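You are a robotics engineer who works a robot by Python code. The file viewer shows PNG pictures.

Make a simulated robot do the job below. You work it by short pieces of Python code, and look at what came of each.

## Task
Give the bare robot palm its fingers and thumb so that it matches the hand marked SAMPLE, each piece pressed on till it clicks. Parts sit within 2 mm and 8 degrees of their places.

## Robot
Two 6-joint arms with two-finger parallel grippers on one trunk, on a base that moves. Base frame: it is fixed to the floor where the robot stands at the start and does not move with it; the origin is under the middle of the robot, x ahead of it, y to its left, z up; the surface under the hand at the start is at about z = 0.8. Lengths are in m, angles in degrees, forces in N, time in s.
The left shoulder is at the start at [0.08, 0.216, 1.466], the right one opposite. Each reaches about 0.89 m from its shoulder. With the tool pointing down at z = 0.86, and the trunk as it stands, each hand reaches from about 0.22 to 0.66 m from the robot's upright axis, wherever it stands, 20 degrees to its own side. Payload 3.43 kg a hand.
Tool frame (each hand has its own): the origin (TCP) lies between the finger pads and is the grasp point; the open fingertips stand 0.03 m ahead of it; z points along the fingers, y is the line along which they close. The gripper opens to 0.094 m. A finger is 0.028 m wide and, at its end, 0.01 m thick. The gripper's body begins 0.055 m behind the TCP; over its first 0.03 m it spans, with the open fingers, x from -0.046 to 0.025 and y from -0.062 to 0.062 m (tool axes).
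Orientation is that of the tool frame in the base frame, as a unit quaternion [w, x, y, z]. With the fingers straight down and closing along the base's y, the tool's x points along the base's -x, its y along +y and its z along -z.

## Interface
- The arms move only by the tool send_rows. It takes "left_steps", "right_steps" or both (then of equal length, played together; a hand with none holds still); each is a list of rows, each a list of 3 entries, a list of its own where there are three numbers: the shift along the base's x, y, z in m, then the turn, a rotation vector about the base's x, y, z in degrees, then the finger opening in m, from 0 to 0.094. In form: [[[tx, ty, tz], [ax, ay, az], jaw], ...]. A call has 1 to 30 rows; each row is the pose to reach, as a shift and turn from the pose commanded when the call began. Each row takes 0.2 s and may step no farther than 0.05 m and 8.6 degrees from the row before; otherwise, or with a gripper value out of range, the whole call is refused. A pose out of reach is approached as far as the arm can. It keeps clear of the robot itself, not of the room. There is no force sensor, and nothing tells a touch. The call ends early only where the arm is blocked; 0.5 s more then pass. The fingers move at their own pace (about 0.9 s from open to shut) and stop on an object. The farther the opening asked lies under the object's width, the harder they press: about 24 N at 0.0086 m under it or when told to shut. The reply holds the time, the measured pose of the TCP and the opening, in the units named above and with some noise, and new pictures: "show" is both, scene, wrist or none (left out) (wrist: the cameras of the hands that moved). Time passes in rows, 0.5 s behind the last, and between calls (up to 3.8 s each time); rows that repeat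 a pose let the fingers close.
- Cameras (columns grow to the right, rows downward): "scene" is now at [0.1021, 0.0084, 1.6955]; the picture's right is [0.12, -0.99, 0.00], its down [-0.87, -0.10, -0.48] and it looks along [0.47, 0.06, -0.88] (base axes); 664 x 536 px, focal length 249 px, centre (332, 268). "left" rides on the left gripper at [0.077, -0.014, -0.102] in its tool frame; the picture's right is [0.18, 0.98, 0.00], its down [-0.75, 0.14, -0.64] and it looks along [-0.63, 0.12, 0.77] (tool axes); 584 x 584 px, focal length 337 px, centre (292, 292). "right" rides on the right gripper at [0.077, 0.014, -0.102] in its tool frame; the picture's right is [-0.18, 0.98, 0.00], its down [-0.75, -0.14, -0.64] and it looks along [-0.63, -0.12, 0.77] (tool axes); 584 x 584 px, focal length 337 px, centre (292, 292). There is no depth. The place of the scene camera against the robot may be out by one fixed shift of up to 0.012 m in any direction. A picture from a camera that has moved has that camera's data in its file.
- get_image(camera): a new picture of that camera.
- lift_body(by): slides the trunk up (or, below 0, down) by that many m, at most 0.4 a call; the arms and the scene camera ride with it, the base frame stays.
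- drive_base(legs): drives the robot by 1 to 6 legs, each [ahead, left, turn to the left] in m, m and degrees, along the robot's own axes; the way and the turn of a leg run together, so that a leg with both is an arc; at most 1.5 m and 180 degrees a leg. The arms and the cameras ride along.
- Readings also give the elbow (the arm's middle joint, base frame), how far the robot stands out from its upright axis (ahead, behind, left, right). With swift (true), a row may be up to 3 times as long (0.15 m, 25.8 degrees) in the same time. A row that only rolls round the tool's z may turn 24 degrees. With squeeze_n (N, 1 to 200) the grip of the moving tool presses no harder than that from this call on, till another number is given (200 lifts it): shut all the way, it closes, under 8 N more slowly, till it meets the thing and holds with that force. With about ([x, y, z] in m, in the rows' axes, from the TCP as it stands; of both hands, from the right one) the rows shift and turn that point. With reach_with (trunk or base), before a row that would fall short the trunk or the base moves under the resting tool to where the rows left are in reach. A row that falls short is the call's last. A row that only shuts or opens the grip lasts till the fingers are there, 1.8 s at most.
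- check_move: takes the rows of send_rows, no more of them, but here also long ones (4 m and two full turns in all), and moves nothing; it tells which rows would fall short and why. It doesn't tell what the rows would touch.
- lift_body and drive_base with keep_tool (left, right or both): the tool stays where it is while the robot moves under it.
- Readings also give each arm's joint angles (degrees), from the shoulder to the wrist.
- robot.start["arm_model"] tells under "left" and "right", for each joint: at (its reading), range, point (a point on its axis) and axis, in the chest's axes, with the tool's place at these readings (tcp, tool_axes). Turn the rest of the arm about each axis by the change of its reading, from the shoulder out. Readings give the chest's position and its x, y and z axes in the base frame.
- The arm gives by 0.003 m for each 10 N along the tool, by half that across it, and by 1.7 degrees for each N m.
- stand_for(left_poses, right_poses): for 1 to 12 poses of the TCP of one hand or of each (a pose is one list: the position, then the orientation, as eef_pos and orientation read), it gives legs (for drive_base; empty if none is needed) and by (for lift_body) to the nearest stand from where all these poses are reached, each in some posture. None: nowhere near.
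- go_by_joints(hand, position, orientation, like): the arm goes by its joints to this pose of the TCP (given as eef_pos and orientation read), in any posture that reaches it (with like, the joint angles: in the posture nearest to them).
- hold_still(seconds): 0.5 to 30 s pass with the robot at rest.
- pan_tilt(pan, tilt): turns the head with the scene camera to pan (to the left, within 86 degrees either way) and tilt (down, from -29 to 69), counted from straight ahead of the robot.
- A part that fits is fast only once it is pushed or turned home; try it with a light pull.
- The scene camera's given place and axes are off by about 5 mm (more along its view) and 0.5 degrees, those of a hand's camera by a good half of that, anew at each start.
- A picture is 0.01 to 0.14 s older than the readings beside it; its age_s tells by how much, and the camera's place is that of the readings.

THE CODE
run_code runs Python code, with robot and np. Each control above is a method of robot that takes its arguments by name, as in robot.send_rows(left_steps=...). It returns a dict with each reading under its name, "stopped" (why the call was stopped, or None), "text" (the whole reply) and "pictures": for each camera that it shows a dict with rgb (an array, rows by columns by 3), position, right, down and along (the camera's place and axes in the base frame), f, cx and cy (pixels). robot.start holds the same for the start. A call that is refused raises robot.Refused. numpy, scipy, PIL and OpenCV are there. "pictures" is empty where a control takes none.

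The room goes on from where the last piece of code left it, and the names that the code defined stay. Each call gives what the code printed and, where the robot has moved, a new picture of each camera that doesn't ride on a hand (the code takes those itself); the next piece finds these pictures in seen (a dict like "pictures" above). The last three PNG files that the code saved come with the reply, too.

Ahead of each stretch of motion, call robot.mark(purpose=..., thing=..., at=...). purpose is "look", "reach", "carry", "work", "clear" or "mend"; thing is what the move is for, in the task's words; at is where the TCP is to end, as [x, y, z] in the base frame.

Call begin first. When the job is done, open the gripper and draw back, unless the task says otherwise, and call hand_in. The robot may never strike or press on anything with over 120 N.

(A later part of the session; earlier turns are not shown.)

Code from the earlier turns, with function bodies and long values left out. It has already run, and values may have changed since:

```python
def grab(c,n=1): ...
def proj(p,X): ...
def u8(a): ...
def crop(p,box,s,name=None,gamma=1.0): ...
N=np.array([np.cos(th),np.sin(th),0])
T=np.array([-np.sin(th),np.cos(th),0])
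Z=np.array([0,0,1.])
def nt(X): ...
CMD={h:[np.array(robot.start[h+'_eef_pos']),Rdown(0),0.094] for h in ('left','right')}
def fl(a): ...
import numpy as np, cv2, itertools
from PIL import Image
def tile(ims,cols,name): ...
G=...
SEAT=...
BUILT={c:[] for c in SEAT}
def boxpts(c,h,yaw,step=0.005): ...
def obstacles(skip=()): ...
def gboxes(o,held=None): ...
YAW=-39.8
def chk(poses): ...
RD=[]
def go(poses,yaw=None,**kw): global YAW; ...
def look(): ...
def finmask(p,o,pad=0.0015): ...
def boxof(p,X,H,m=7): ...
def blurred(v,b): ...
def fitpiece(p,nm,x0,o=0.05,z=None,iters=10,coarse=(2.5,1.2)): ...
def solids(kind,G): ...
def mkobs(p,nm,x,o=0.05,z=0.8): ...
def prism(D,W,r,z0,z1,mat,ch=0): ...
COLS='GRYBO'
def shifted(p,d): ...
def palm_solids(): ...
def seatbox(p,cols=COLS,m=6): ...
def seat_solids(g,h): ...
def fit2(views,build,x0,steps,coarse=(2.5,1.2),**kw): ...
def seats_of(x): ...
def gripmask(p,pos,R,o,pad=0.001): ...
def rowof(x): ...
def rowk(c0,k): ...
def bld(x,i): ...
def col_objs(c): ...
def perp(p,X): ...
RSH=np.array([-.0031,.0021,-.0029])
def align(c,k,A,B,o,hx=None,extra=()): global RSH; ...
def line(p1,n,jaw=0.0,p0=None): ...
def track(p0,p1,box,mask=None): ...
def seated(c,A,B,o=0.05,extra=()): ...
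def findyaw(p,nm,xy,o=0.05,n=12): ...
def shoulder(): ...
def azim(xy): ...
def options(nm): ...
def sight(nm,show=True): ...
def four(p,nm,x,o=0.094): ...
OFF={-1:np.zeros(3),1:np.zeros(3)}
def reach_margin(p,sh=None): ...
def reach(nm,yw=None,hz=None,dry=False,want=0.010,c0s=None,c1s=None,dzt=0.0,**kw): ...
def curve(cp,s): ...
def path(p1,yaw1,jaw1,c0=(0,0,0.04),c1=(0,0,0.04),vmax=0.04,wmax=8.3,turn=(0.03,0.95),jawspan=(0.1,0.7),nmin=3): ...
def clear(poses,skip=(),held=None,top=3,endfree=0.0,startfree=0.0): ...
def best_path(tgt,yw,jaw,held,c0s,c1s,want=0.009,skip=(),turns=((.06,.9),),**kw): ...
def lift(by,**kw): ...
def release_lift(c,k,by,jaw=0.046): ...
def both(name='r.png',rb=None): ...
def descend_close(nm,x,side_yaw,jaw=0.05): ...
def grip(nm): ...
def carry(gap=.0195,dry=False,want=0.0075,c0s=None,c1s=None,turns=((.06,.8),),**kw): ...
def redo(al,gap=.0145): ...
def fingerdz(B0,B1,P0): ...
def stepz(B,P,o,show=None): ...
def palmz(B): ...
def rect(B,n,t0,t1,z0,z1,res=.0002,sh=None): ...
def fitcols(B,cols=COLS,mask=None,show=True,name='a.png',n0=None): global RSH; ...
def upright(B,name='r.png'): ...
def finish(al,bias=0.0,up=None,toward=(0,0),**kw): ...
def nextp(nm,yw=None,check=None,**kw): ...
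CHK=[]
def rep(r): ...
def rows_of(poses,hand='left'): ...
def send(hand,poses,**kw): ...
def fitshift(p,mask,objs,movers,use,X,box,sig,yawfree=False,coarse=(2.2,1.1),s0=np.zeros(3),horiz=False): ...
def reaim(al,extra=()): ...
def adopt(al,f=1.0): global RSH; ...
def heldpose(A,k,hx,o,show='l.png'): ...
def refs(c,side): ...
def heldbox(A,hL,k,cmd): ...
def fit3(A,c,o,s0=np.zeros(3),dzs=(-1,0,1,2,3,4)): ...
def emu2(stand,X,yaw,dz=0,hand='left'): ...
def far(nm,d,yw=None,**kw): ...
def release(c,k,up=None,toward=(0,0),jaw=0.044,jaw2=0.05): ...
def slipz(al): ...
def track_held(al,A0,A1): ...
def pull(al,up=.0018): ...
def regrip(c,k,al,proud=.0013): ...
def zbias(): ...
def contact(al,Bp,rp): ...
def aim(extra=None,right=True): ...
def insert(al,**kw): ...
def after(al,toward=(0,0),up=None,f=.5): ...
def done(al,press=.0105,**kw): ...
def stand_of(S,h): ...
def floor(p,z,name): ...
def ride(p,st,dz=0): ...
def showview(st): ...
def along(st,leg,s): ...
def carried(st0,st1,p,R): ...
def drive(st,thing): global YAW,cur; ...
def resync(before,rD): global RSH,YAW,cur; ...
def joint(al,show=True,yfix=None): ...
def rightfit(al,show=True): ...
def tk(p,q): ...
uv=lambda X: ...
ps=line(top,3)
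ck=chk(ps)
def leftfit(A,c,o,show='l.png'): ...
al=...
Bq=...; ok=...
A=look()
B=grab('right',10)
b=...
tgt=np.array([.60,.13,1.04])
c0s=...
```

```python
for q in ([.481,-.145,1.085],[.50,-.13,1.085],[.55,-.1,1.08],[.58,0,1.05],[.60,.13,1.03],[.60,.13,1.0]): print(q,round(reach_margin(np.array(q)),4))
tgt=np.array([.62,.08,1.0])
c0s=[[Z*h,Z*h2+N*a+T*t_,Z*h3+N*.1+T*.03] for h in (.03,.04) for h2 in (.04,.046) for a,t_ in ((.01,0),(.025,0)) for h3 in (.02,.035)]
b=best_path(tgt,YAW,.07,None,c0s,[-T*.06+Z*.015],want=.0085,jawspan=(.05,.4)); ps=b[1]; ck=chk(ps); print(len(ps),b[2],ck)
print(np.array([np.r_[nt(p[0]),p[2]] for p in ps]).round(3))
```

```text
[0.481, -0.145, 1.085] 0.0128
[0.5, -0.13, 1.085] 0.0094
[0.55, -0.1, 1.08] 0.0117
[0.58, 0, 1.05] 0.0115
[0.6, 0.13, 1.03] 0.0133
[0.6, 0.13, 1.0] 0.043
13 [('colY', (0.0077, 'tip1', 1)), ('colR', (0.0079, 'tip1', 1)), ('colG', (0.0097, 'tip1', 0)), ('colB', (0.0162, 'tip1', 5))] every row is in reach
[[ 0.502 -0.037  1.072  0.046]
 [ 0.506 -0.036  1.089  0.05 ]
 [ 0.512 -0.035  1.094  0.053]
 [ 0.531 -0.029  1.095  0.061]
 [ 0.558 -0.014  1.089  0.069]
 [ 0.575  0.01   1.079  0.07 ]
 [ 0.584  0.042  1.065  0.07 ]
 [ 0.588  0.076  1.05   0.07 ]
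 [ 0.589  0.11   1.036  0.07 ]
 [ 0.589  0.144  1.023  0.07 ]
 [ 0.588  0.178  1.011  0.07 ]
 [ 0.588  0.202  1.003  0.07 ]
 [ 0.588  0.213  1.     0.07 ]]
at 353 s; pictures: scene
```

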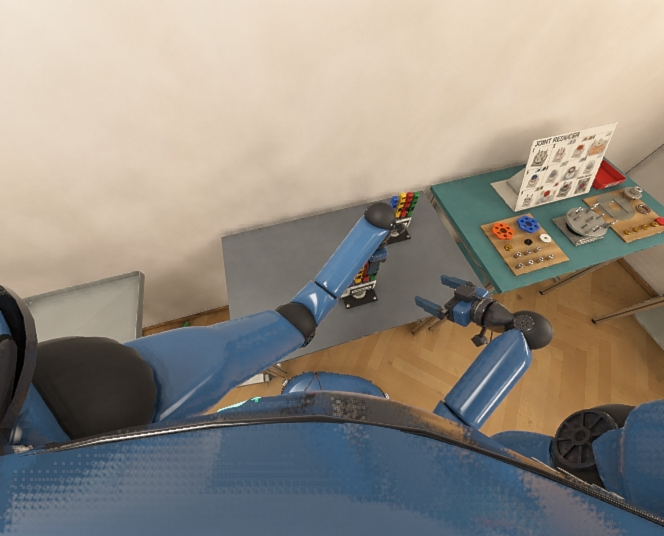

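```python
robot.mark(purpose='clear',thing='finished hand',at=fl(tgt)); r=go(ps,YAW)
B=grab('right',16); CHK.append(B); o=fitcols(B,show=True)
Image.fromarray(rect(B,.4917,-.09,.085,.865,1.06,res=.00016)).save('r.png')
```

```text
t356 [0.62 0.08 1.  ] err [2.9 0.2 0.3] 0.3deg o 0.0703 trunk 0.001  
G dz mm [-0.73 -1.   -0.98 -0.93] dt 0.40 cost 0.24
R dz mm [-1.02 -0.51 -0.46 -1.06] dt 0.06 cost 0.32
Y dz mm [-0.12 -0.27 -0.33 -0.65] dt -0.37 cost 0.38
B dz mm [ 0.5   0.03  0.19 -0.04] dt -0.60 cost 0.34
O dz mm [ 0.21 -0.2   0.01 -0.32] dt -0.59 cost 0.40
at 356 s; pictures: scene, a.png, r.png
```

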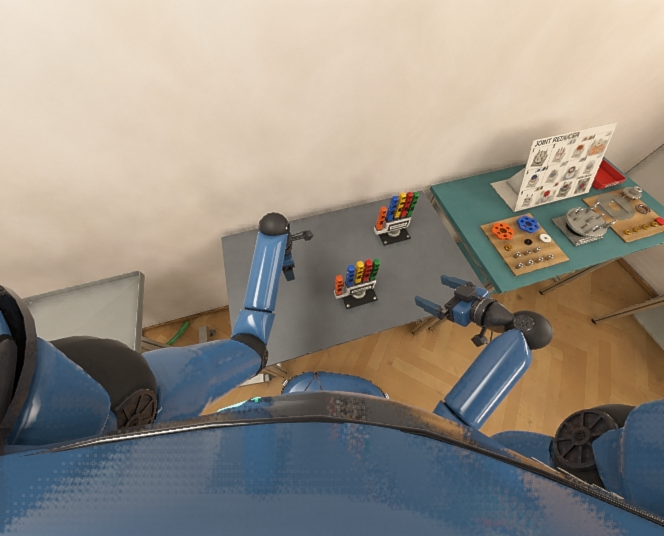

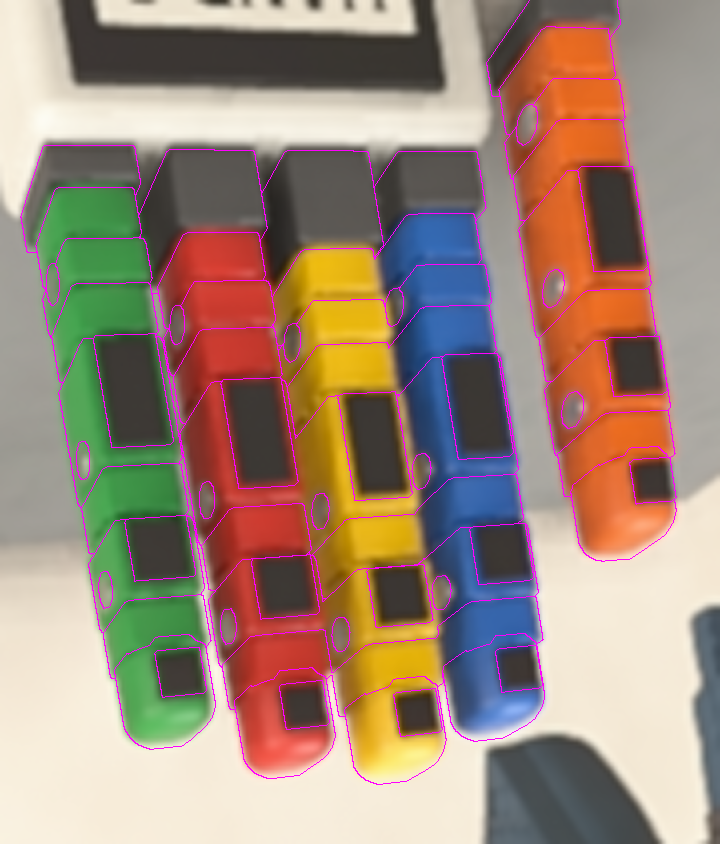

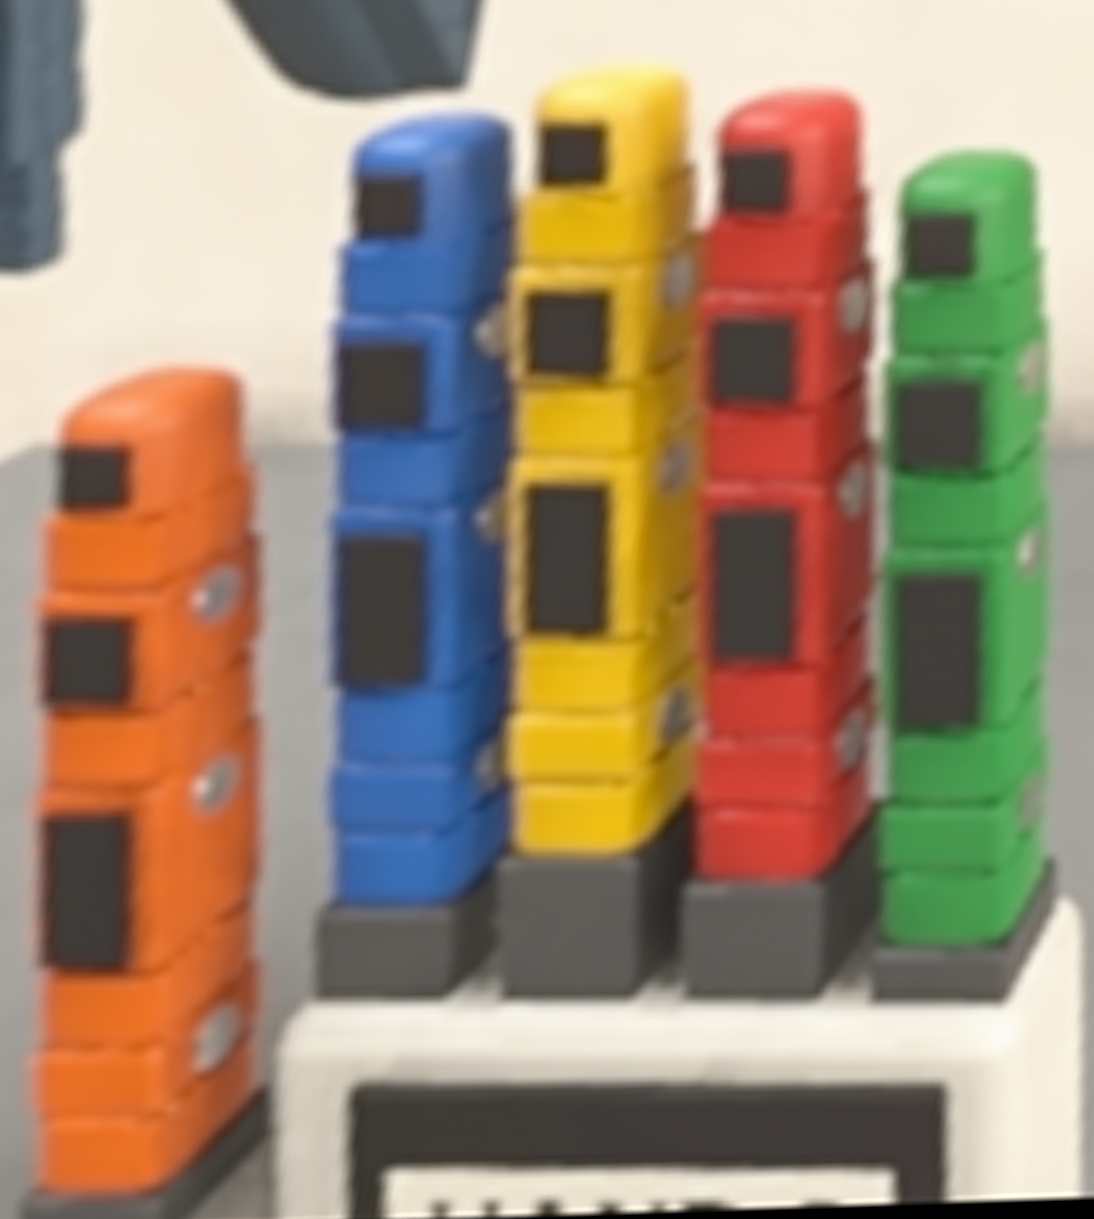

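```python
B=grab('right',20); Bs=shifted(B,-RSH)
def padz(c,zc,hh,nx):
    zs=np.arange(-hh-.0032,hh+.0032,.00005); ts=np.linspace(-.002,.002,7)
    X=np.r_[SEAT[c][:2],zc]-N*nx+zs[:,None,None]*Z+ts[None,:,None]*T; uv=proj(Bs,X).astype(np.float32)
    pf=cv2.remap(B['rgb'].astype(np.float32),uv[...,0]-.5,uv[...,1]-.5,cv2.INTER_CUBIC).mean(1)
    lin=(np.clip(pf,0,255)/255)**2.2; d=np.linalg.norm(lin-np.median(lin[len(zs)//2-30:len(zs)//2+30],0),axis=1); m=len(zs)//2
    e=[]
    for seg,sg in ((d[m:],1),(d[:m+1][::-1],-1)):
        k=np.argmax(seg>.5*np.percentile(seg[-45:],60)); e.append(sg*k*.00005)
    return zc+np.mean(e)
for c in COLS:
    z0=SEAT[c][2]; zL=z0+G['HK']; zM=zL+G['HL']; zT=zM+G['HM']
    a=padz(c,zL+(G['pad0']+G['HL']-G['pad1'])/2,(G['HL']-G['pad1']-G['pad0'])/2,.01256); b_=padz(c,zM+(G['pad0']+G['HM']-G['pad1'])/2,(G['HM']-G['pad1']-G['pad0'])/2,.01256); t_=padz(c,zT+.0176,.005,.0122)
    print(c,'seat->L %.2f  L->M %.2f  M->T %.2f'%((a-z0)*1e3,(b_-a)*1e3,(t_-b_)*1e3))
im=Image.fromarray(u8(255*(np.clip(B['rgb'],0,255)/255)**.85)).crop((20,0,500,290)).rotate(180).resize((1920,1160),Image.BICUBIC); im.save('r.png')
S=grab('scene',8); crop(S,(310,180,440,320),8,'s.png',.85)
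```

```text
G seat->L 47.19  L->M 35.68  M->T 28.11
R seat->L 47.44  L->M 35.42  M->T 28.06
Y seat->L 47.19  L->M 35.63  M->T 27.94
B seat->L 47.49  L->M 35.53  M->T 28.19
O seat->L 47.39  L->M 35.60  M->T 28.09
at 356 s; pictures: r.png, s.png
```

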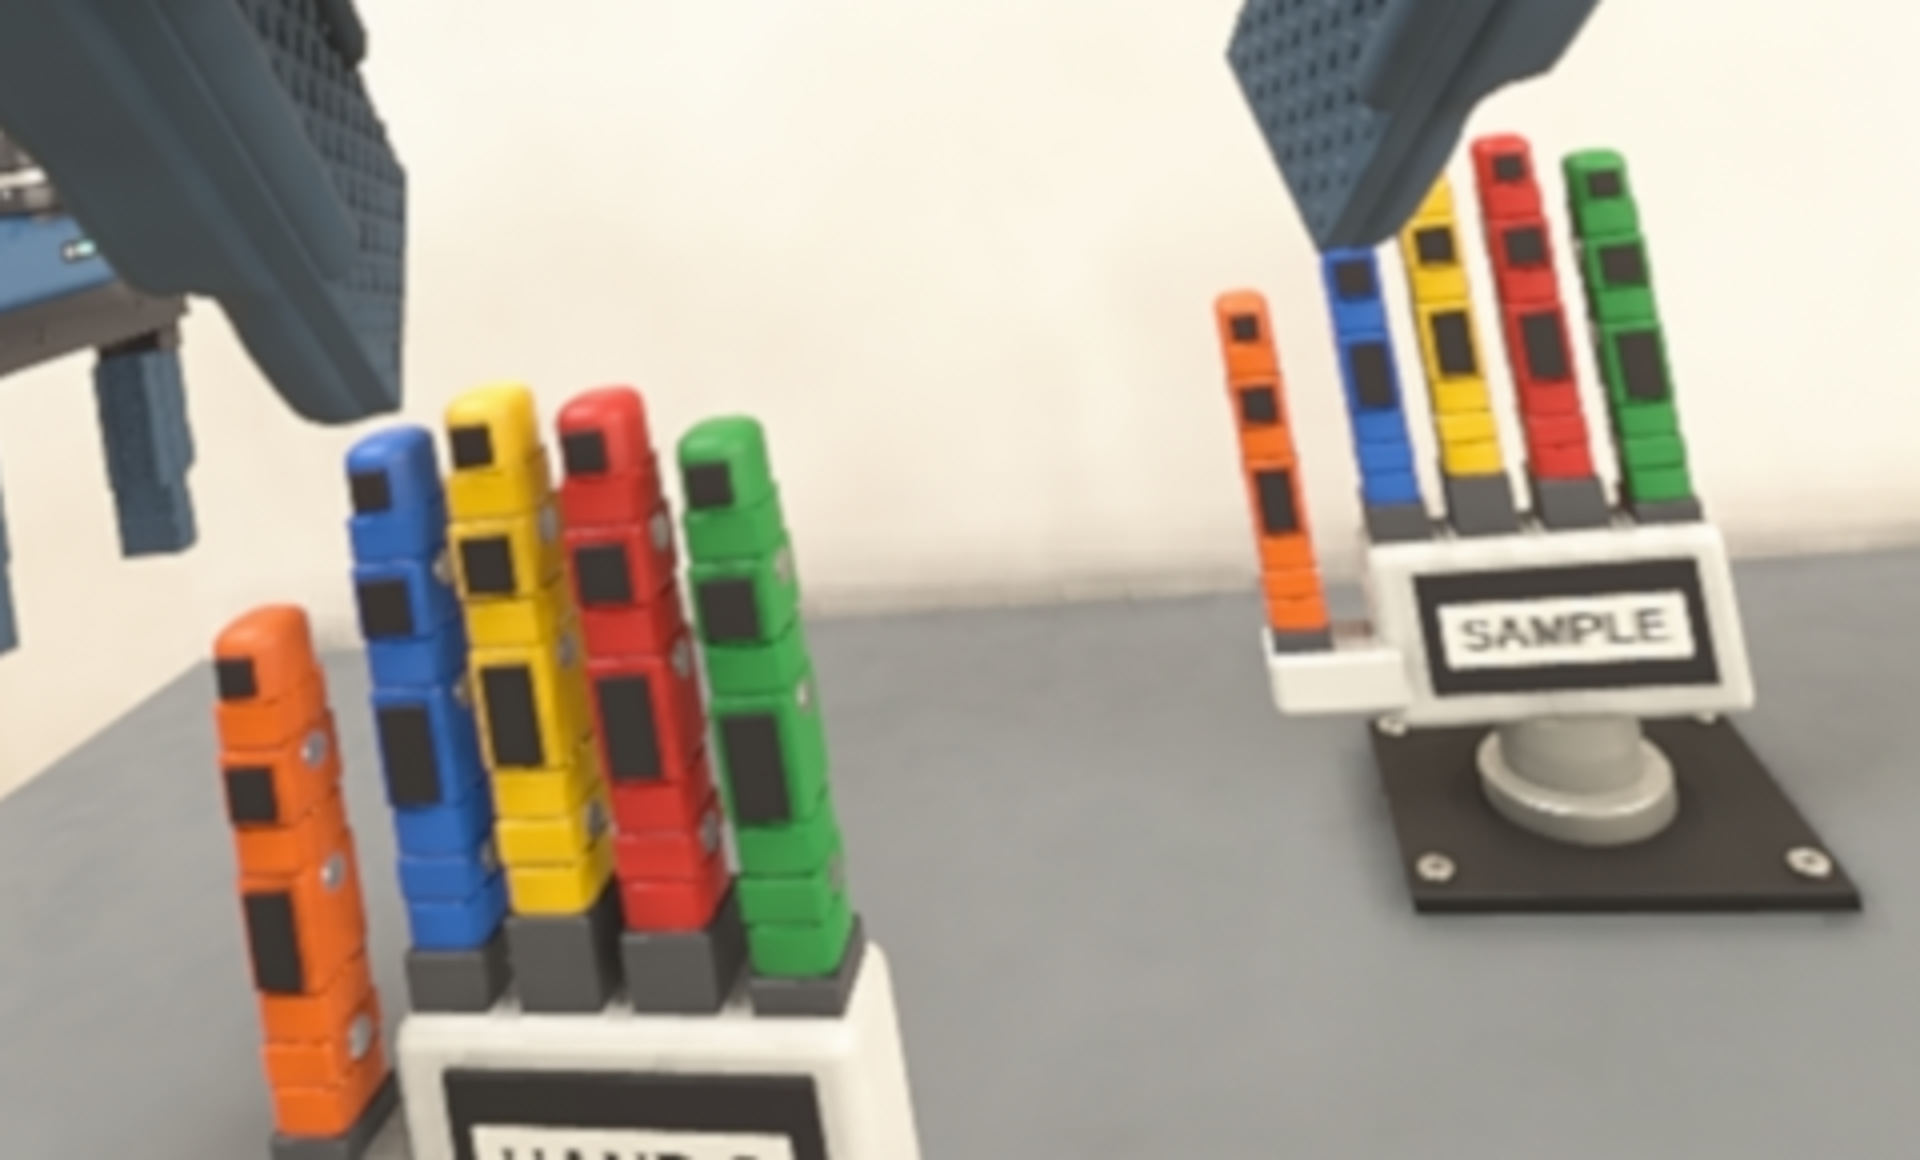

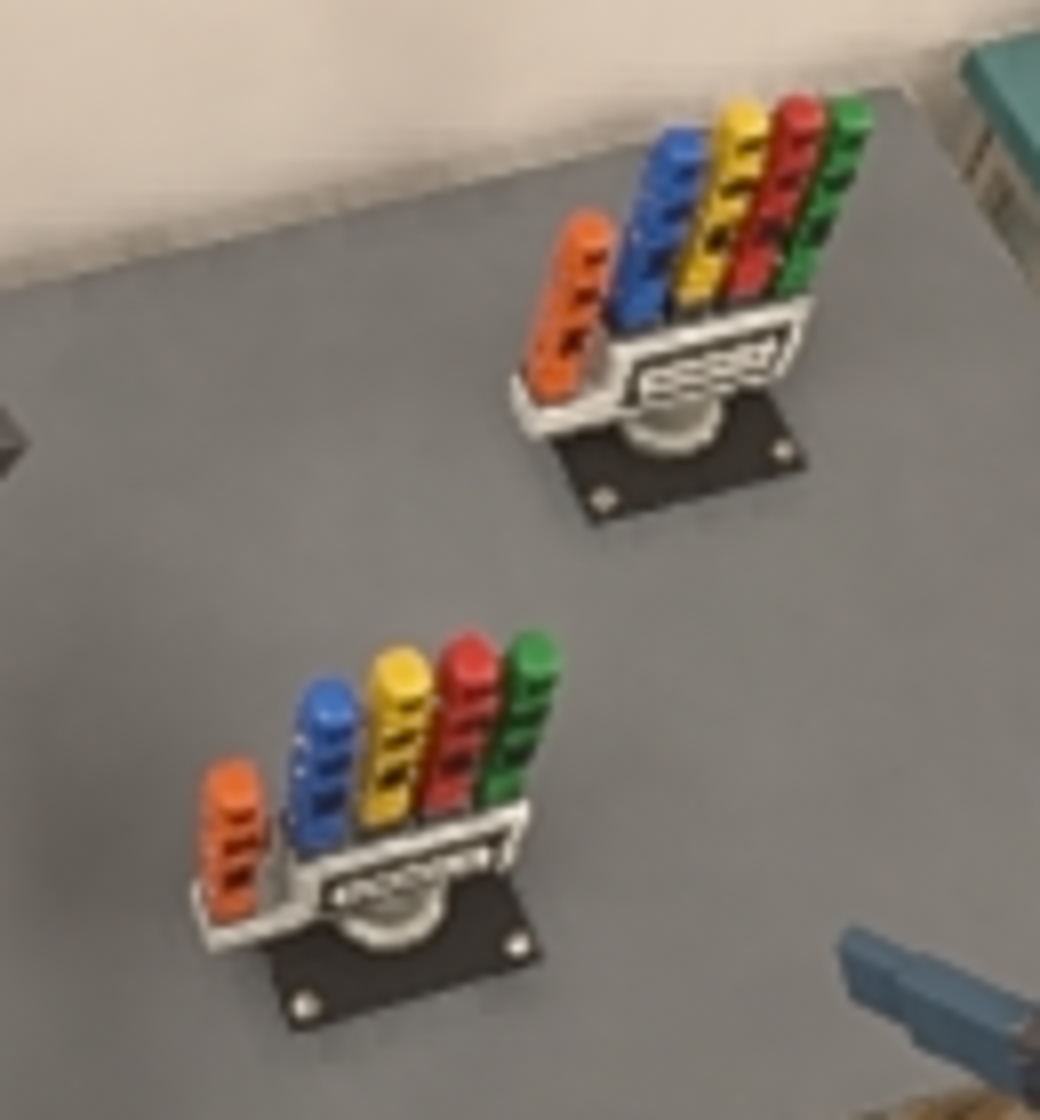

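Request:
hand_in()

```text
Handed in.
```

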